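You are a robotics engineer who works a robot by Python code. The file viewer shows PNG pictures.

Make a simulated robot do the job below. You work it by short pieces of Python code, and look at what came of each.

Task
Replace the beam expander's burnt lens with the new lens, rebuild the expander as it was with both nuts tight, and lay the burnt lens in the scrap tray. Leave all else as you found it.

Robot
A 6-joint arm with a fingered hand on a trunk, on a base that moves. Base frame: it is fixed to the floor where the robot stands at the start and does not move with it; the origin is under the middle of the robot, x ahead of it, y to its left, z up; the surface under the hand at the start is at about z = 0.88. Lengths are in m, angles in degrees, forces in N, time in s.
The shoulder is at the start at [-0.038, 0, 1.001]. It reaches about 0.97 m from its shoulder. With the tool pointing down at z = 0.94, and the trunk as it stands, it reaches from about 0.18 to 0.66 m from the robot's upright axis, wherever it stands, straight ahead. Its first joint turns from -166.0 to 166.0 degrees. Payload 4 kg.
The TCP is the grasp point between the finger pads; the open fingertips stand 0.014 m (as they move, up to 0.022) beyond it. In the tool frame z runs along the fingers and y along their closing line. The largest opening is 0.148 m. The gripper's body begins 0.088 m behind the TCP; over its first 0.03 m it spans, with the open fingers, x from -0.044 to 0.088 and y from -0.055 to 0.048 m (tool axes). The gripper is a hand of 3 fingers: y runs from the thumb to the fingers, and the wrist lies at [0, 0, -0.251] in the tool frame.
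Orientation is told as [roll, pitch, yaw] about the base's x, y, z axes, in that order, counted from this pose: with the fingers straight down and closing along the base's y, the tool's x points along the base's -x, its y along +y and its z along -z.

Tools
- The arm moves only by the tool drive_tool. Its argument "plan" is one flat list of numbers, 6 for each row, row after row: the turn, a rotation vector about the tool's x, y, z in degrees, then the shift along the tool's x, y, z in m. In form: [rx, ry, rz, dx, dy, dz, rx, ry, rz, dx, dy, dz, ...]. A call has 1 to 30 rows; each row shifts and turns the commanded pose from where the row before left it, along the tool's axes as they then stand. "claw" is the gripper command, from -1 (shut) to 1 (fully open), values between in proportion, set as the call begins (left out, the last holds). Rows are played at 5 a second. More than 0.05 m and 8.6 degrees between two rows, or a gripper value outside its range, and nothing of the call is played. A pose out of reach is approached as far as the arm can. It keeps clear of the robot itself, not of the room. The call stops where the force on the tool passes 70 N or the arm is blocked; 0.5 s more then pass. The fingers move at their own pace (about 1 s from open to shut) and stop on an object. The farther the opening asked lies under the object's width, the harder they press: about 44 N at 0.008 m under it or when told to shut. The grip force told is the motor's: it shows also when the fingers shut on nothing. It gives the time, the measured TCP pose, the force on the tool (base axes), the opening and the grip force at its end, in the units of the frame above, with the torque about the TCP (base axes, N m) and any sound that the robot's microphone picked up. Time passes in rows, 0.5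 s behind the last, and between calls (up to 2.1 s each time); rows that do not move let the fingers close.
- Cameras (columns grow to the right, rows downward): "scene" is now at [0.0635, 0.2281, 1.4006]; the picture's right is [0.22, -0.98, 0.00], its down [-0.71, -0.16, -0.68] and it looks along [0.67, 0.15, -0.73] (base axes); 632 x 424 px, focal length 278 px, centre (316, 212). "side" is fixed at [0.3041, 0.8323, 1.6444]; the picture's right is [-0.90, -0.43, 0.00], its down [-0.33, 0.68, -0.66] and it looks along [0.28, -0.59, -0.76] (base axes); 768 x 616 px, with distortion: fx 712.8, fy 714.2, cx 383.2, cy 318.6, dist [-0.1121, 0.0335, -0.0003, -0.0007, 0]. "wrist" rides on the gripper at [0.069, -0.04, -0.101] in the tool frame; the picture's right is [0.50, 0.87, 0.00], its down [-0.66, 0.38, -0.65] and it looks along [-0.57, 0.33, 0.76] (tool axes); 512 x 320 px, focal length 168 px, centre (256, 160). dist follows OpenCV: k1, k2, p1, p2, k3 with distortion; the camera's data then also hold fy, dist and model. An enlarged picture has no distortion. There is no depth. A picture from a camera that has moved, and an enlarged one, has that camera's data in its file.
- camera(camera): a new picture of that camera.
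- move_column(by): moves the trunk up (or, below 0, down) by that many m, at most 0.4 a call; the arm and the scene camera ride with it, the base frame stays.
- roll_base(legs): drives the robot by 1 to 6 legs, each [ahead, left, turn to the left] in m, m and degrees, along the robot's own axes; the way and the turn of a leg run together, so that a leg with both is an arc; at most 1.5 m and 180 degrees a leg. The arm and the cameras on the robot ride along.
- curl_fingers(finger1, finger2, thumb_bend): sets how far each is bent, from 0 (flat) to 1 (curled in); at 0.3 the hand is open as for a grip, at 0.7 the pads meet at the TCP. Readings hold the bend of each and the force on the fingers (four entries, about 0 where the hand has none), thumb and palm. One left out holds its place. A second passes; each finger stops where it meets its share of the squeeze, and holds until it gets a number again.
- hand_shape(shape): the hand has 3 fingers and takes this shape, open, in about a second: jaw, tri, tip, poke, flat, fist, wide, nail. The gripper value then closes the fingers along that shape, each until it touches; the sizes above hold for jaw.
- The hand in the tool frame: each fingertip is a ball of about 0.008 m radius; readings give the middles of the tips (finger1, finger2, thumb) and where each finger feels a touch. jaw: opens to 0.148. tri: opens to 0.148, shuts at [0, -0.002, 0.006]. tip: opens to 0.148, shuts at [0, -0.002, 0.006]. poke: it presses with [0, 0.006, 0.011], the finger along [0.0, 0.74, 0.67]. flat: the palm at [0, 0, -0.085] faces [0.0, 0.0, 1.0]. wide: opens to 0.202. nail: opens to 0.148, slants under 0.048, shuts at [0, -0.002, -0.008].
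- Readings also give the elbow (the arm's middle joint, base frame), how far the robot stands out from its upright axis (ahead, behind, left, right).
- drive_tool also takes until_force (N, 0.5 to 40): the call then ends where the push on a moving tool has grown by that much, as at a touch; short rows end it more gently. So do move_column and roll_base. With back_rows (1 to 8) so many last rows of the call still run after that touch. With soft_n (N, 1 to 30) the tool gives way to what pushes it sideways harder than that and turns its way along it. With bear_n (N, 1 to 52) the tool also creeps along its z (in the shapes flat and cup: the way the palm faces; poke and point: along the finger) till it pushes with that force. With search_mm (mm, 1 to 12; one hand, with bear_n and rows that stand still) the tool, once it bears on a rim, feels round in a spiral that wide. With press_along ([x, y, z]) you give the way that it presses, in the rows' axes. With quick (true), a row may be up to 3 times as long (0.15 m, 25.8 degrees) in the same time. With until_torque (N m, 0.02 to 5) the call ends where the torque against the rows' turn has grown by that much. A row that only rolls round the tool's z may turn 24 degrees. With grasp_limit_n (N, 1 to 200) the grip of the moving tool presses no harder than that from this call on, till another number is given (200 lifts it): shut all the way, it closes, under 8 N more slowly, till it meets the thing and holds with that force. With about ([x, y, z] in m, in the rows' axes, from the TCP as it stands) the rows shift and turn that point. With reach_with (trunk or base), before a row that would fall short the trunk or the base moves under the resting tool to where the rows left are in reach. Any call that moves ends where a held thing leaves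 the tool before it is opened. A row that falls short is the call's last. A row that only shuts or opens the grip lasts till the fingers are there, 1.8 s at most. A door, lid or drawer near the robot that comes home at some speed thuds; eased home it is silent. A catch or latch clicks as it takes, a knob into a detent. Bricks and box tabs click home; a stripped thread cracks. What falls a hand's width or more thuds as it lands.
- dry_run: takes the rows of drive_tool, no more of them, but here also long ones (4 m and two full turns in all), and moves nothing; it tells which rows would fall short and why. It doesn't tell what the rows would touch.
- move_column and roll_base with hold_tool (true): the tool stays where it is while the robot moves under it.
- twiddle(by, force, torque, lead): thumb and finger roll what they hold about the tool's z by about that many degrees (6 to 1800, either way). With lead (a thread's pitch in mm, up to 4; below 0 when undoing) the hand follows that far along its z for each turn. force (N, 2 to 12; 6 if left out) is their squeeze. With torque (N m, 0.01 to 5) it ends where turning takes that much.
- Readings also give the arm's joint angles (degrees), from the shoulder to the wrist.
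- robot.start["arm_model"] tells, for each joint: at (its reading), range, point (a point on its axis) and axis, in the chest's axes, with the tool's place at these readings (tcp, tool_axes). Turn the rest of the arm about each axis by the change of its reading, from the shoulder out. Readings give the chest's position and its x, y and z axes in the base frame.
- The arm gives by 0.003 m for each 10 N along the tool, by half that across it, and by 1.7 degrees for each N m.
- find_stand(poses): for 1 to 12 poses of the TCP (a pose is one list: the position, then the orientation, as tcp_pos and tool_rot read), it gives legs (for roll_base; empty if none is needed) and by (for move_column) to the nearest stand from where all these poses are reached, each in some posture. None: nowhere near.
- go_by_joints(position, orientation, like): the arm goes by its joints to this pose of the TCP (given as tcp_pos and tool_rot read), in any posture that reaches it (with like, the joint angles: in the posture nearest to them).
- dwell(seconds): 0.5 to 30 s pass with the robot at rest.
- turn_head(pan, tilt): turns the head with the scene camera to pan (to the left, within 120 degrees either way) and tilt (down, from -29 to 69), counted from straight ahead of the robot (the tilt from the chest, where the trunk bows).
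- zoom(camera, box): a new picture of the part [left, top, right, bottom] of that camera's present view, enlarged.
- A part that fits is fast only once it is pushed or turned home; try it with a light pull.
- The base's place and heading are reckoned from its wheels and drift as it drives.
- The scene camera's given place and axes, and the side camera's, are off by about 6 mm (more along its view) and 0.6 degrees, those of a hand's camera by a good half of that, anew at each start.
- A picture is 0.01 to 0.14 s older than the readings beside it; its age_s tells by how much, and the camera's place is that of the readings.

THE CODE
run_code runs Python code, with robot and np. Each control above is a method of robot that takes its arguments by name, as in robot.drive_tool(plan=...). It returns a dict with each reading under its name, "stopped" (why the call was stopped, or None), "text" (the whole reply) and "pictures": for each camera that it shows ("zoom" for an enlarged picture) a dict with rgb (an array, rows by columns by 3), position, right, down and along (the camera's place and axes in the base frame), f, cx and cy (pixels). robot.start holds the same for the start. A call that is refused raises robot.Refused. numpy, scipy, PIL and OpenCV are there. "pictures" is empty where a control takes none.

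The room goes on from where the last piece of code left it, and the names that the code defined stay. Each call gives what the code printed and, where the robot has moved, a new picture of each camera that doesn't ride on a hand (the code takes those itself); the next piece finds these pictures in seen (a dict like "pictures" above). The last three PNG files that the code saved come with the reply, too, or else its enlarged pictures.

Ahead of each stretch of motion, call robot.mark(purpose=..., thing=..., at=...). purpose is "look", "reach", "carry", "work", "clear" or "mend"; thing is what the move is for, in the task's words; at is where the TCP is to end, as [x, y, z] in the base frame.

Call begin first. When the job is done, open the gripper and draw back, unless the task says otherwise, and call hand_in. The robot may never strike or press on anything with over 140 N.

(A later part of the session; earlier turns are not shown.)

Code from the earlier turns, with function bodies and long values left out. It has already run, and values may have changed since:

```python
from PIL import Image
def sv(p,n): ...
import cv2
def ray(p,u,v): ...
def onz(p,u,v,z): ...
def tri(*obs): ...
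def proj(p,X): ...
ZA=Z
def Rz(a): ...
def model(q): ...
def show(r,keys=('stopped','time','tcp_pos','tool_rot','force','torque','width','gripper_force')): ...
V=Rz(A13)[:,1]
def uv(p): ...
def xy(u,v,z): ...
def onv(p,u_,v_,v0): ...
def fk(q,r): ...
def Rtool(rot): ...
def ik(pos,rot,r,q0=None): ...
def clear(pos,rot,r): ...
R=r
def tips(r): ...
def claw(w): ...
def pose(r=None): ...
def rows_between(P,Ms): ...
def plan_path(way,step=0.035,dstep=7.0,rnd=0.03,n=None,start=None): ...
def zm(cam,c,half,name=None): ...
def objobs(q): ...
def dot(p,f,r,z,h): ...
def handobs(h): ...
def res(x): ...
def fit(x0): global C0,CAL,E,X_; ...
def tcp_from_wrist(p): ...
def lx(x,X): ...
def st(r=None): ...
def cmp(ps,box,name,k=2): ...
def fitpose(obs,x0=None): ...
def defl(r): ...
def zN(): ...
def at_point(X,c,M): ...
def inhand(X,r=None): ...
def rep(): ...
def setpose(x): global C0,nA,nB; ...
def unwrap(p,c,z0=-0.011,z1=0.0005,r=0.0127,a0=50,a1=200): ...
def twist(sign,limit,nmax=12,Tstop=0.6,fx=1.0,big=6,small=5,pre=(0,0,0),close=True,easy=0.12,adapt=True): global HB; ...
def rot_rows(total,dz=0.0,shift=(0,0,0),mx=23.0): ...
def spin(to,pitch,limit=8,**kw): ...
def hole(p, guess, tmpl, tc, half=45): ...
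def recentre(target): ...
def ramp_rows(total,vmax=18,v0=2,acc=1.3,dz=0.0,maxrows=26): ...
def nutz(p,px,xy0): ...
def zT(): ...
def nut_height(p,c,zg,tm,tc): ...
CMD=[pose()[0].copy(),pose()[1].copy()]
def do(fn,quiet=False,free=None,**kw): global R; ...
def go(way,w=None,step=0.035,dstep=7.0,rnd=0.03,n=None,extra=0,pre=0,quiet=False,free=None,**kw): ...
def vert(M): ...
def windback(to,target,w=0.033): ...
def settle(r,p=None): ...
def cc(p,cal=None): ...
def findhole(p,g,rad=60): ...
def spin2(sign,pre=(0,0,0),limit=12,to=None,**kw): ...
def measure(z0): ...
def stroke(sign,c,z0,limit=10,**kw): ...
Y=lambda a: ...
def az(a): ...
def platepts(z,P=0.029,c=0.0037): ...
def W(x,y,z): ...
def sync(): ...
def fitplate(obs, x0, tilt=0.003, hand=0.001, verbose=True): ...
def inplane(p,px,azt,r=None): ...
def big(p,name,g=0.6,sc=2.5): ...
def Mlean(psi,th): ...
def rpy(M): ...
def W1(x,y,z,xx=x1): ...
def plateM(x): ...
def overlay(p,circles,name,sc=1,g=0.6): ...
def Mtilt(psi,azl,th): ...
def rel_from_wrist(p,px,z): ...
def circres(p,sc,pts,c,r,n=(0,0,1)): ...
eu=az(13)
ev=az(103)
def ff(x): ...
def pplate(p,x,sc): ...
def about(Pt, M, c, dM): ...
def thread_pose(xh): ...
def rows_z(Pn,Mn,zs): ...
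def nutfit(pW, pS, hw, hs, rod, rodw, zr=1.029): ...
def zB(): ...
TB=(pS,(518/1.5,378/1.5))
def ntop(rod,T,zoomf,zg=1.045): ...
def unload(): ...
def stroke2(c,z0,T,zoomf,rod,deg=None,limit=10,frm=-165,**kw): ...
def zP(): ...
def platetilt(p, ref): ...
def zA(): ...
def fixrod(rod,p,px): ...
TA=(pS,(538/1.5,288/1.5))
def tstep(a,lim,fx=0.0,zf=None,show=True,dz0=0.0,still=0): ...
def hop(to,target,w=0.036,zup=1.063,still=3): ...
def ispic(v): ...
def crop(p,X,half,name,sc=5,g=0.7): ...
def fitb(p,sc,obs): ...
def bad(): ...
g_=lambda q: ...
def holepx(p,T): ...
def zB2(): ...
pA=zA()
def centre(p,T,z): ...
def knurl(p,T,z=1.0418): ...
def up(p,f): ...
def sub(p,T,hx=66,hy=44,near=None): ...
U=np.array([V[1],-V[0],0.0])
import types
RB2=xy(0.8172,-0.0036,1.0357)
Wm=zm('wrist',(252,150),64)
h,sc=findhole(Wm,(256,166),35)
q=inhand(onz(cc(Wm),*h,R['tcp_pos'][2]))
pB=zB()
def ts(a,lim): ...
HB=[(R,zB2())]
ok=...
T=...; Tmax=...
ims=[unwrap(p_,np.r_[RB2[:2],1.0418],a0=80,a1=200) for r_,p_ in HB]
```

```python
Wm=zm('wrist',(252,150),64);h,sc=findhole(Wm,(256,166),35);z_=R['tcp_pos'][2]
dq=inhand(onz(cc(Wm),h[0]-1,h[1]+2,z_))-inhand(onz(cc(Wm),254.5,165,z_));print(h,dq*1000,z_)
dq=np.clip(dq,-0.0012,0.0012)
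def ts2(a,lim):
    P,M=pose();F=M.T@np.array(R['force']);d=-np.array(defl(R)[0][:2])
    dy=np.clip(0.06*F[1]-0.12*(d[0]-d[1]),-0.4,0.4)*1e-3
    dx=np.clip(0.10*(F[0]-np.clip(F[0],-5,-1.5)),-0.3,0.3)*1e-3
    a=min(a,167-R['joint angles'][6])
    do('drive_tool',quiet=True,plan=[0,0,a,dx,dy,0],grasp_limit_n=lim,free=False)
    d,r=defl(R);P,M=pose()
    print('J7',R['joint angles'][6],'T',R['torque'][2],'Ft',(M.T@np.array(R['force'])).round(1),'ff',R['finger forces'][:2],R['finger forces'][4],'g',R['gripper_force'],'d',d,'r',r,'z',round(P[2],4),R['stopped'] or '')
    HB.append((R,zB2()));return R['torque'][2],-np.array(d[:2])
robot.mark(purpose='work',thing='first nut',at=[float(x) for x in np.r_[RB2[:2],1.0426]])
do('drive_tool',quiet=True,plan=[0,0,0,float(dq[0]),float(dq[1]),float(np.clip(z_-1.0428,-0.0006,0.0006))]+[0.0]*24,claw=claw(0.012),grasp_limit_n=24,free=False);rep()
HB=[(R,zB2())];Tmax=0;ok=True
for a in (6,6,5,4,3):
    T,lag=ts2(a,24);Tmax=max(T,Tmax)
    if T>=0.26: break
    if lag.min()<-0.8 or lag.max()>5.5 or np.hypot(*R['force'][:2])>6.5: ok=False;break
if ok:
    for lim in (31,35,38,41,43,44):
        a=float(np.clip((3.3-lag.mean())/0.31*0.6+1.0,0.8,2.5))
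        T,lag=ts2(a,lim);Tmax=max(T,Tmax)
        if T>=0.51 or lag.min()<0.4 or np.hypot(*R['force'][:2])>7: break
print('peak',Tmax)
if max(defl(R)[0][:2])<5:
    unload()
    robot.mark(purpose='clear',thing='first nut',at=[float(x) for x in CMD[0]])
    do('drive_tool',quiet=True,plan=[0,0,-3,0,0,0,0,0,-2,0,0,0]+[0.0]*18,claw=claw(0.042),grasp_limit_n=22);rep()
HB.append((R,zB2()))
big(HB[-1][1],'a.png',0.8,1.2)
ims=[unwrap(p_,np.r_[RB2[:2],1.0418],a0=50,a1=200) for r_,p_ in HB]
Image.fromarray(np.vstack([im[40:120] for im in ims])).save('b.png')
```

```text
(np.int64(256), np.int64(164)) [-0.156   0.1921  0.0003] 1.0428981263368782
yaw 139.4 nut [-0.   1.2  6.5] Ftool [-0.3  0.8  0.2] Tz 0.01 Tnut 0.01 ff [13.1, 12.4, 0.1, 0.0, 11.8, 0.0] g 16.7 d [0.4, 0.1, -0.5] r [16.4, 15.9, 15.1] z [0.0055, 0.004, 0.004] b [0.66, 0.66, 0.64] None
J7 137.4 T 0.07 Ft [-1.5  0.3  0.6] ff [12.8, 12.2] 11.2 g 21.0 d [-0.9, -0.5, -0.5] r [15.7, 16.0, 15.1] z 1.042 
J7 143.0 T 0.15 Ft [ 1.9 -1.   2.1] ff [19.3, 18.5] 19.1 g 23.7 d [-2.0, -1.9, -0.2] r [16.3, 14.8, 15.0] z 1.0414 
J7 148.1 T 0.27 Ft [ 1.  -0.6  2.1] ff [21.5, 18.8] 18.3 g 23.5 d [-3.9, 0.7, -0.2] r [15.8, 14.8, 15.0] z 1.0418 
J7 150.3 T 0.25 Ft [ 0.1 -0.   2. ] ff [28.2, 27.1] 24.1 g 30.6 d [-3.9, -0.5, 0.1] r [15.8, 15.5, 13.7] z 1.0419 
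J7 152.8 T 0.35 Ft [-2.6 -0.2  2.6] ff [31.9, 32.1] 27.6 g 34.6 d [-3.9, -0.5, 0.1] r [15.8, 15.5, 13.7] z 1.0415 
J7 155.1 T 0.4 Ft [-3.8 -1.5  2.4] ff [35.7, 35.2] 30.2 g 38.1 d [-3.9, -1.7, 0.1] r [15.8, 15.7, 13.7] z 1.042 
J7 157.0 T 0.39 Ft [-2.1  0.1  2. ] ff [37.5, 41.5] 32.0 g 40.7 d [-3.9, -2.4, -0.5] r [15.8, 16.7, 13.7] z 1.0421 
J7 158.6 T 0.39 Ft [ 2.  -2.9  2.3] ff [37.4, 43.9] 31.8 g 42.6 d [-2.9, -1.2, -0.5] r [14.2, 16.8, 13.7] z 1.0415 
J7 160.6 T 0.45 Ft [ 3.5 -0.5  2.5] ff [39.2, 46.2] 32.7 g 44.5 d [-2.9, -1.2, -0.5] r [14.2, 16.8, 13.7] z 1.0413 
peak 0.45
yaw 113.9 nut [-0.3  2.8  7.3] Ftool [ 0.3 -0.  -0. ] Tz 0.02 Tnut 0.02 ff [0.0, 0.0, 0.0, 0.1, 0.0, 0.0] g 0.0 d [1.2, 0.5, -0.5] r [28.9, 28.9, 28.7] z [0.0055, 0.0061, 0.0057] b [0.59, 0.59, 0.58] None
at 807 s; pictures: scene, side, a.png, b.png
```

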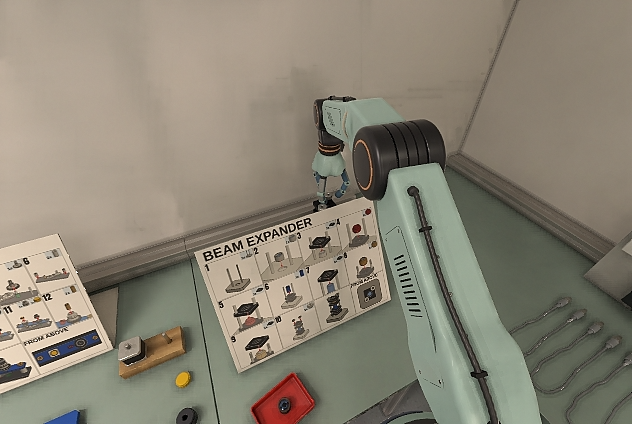

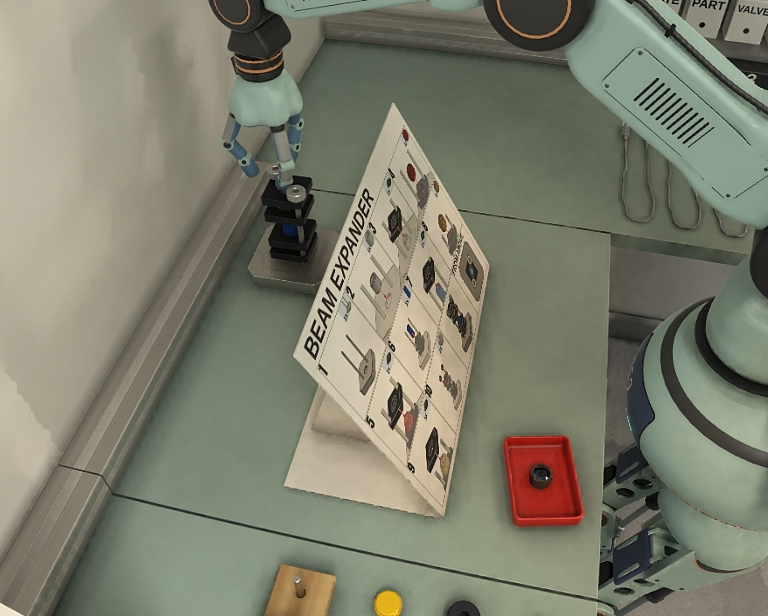

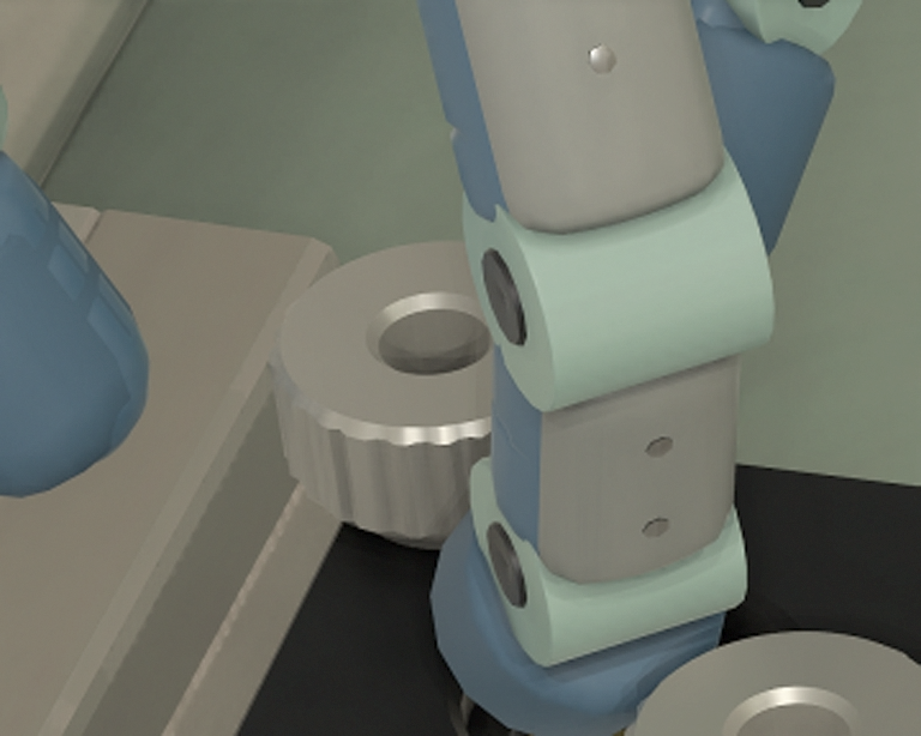

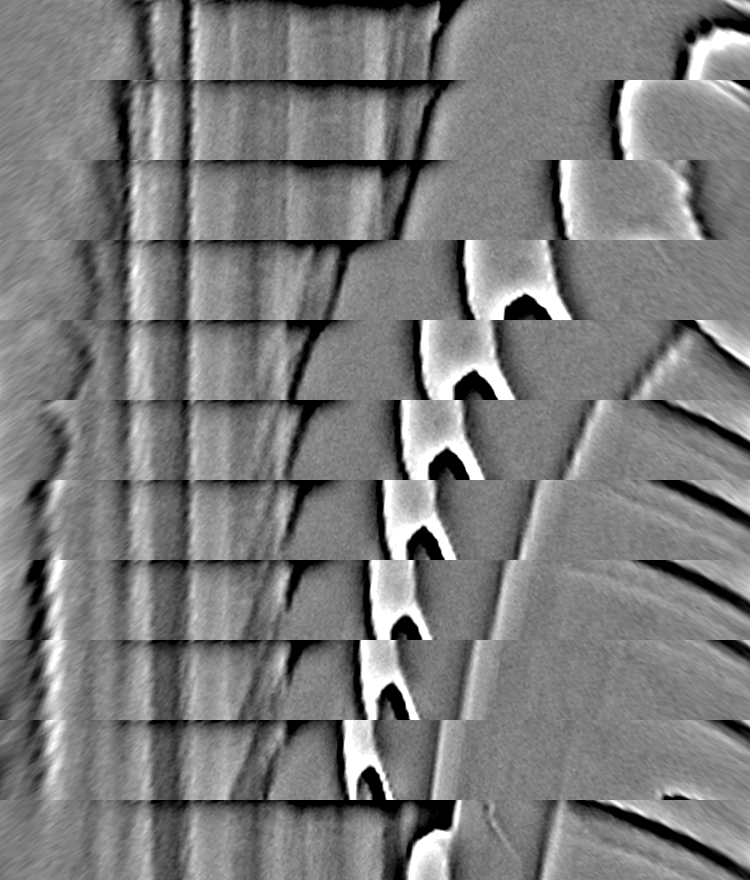

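```python
sync()
end=xy(0.76,0.0,1.225)
robot.mark(purpose='clear',thing='beam expander',at=[float(x) for x in end])
P0=CMD[0].copy()
go([(P0+np.array([0,0,0.04]),Y(116))],n=4)
PP,MM=plan_path([(xy(0.805,0.0,1.17),Y(135)),(end,Y(150))],0.035,7.0,0.03,None,start=(CMD[0],CMD[1]))
plan=rows_between(PP,MM);dr=robot.dry_run(plan=plan)['text'];print(dr)
if 'every row is in reach' in dr: do('drive_tool',plan=plan,claw=1.0)
p=zm('side',(290,220),95);big(p,'a.png',0.7,1.5)
pB2=zB2();pA2=zA()
print(holepx(pB2,TB),holepx(pA2,TA))
a_,b_=knurl(pB,TB),knurl(pB2,TB);c_,d_=knurl(pA,TA),knurl(pA2,TA)
for u_,w_,lo,hi in ((a_,b_,150,450),(c_,d_,150,450)):
    m=cv2.matchTemplate(w_.astype(np.float32).mean(0)[None,:],u_.astype(np.float32).mean(0)[None,lo:hi],cv2.TM_CCOEFF_NORMED)[0];print('turn deg',(m.argmax()-lo)*0.2,m.max())
big(ZA,'b.png',0.7,1.5)
```

```text
stop None | t 807.8 | uvz [ 0.8197 -0.0029  1.0824] rot [  0.    0.2 116.4] F [0.3, -0.4, -1.1] T [0.01, 0.02, -0.02] w 0.0433 g 0.0 ff [0.1, 0.1, 0.1, 0.0, 0.0, 0.1] bend [0.59, 0.59, 0.58] tips [[0.0244, 0.0155, 0.0055], [-0.0253, 0.014, 0.0061], [-0.0005, -0.0287, 0.0057]] J [12.0, 46.8, 0.0, 52.1, 0.7, 76.9, 154.5] chest [0.143  0.1311 1.169 ]
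every row is in reach
fingertips at the last pose, as now bent (base frame): [[0.755, 0.146, 1.219], [0.712, 0.171, 1.219], [0.755, 0.196, 1.219]]
stop None | t 809.7 | uvz [0.7602 0.0004 1.2252] rot [  0.   -0.3 150.2] F [-0.6, 0.2, 0.1] T [0.02, 0.02, 0.0] w 0.1475 g 0.2 ff [0.0, 0.0, 0.0, 0.1, 0.0, 0.0] bend [0.3, 0.3, 0.3] tips [[0.0703, 0.0411, 0.0057], [-0.0715, 0.0404, 0.0065], [-0.0004, -0.0818, 0.0061]] J [13.2, 33.1, 0.0, 53.5, 1.1, 89.6, 119.7] chest [0.1431 0.131  1.169 ]
(array([362.3333, 278.    ]), np.float32(0.9123953)) (array([350.6667, 341.    ]), np.float32(0.9218879))
turn deg -0.6000000000000001 0.9656533
turn deg 0.2 0.9873535
at 810 s; pictures: scene, side, a.png, b.png
```

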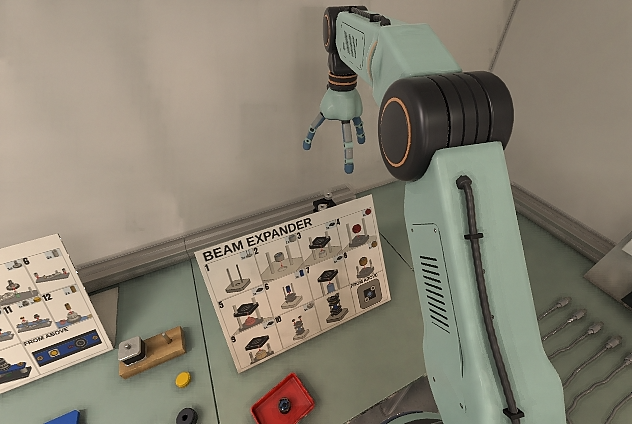

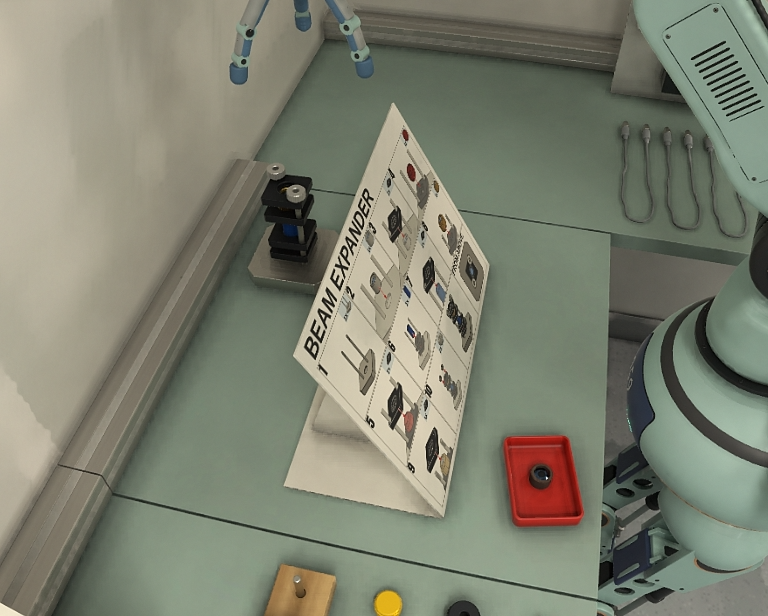

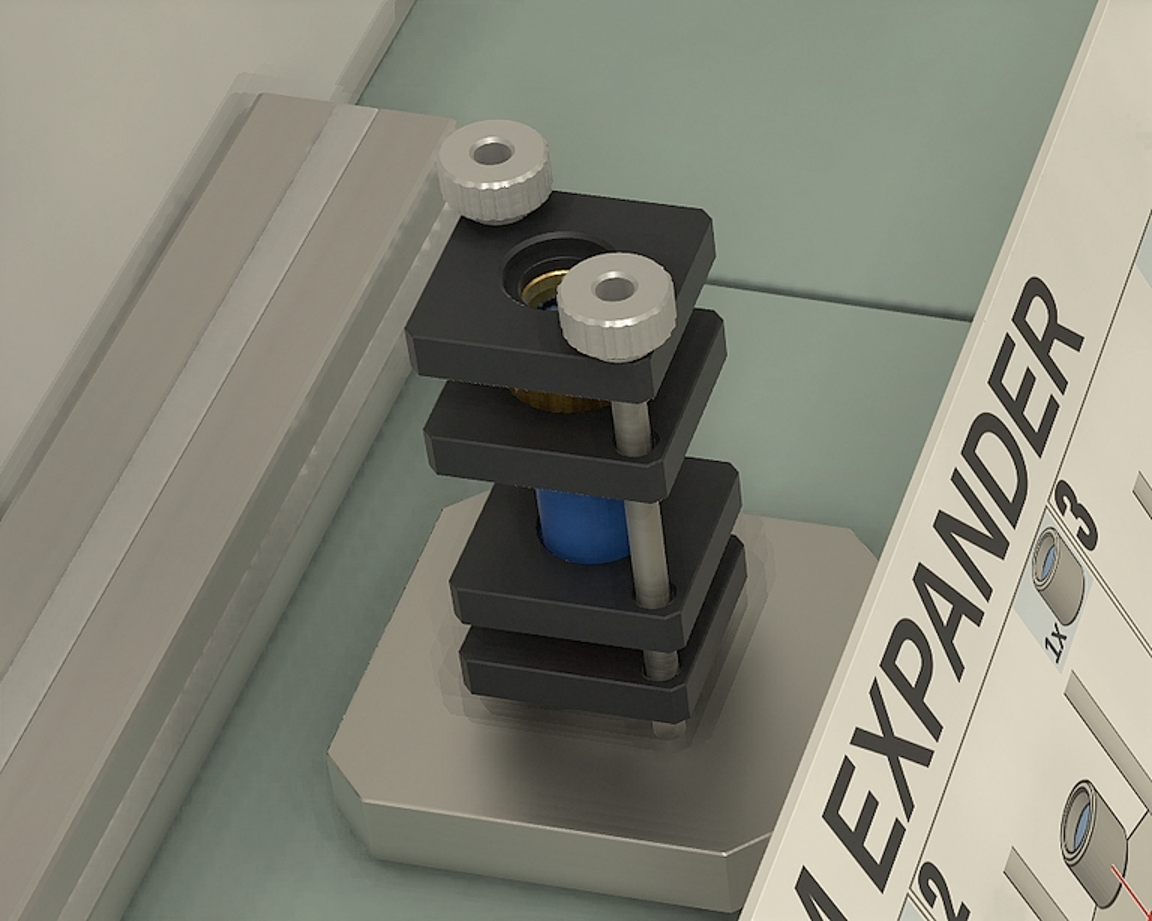

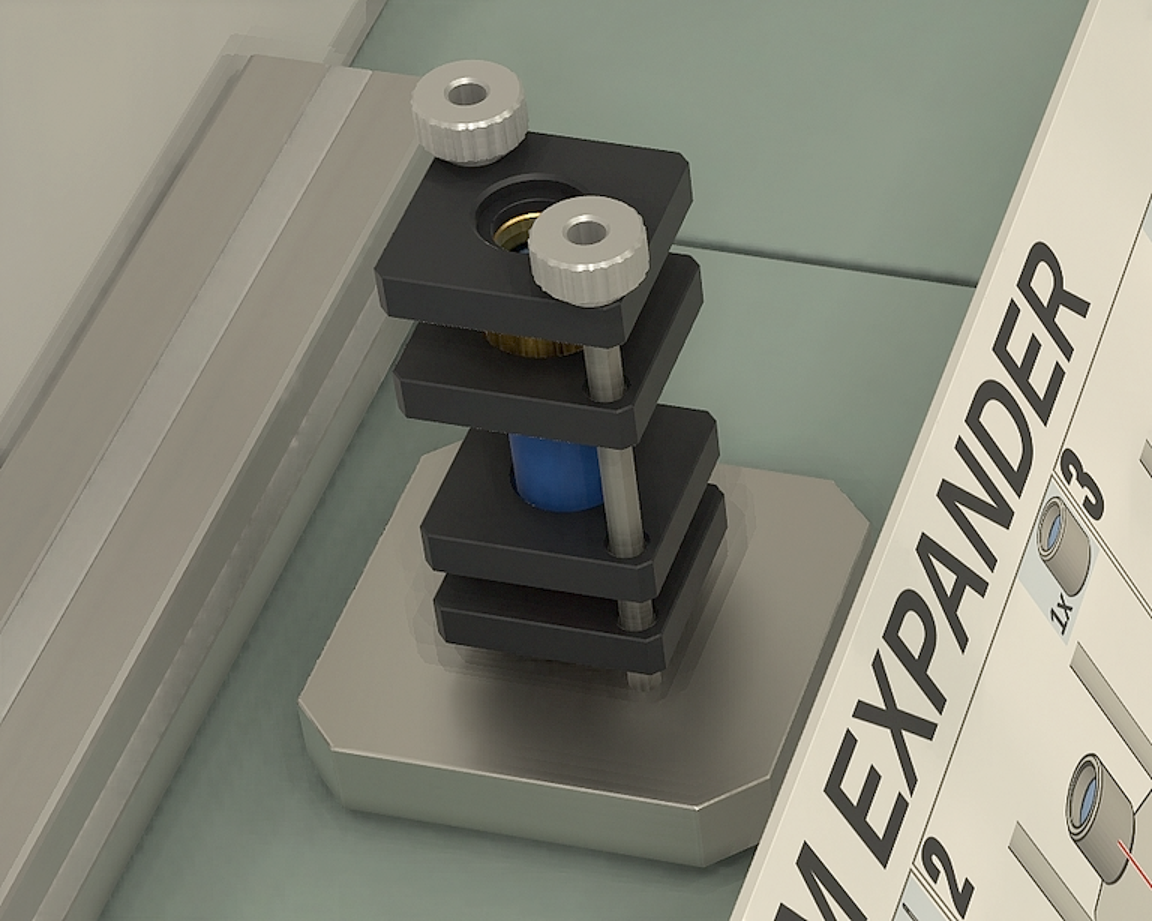

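Request:
hand_in()

```text
Handed in.
```

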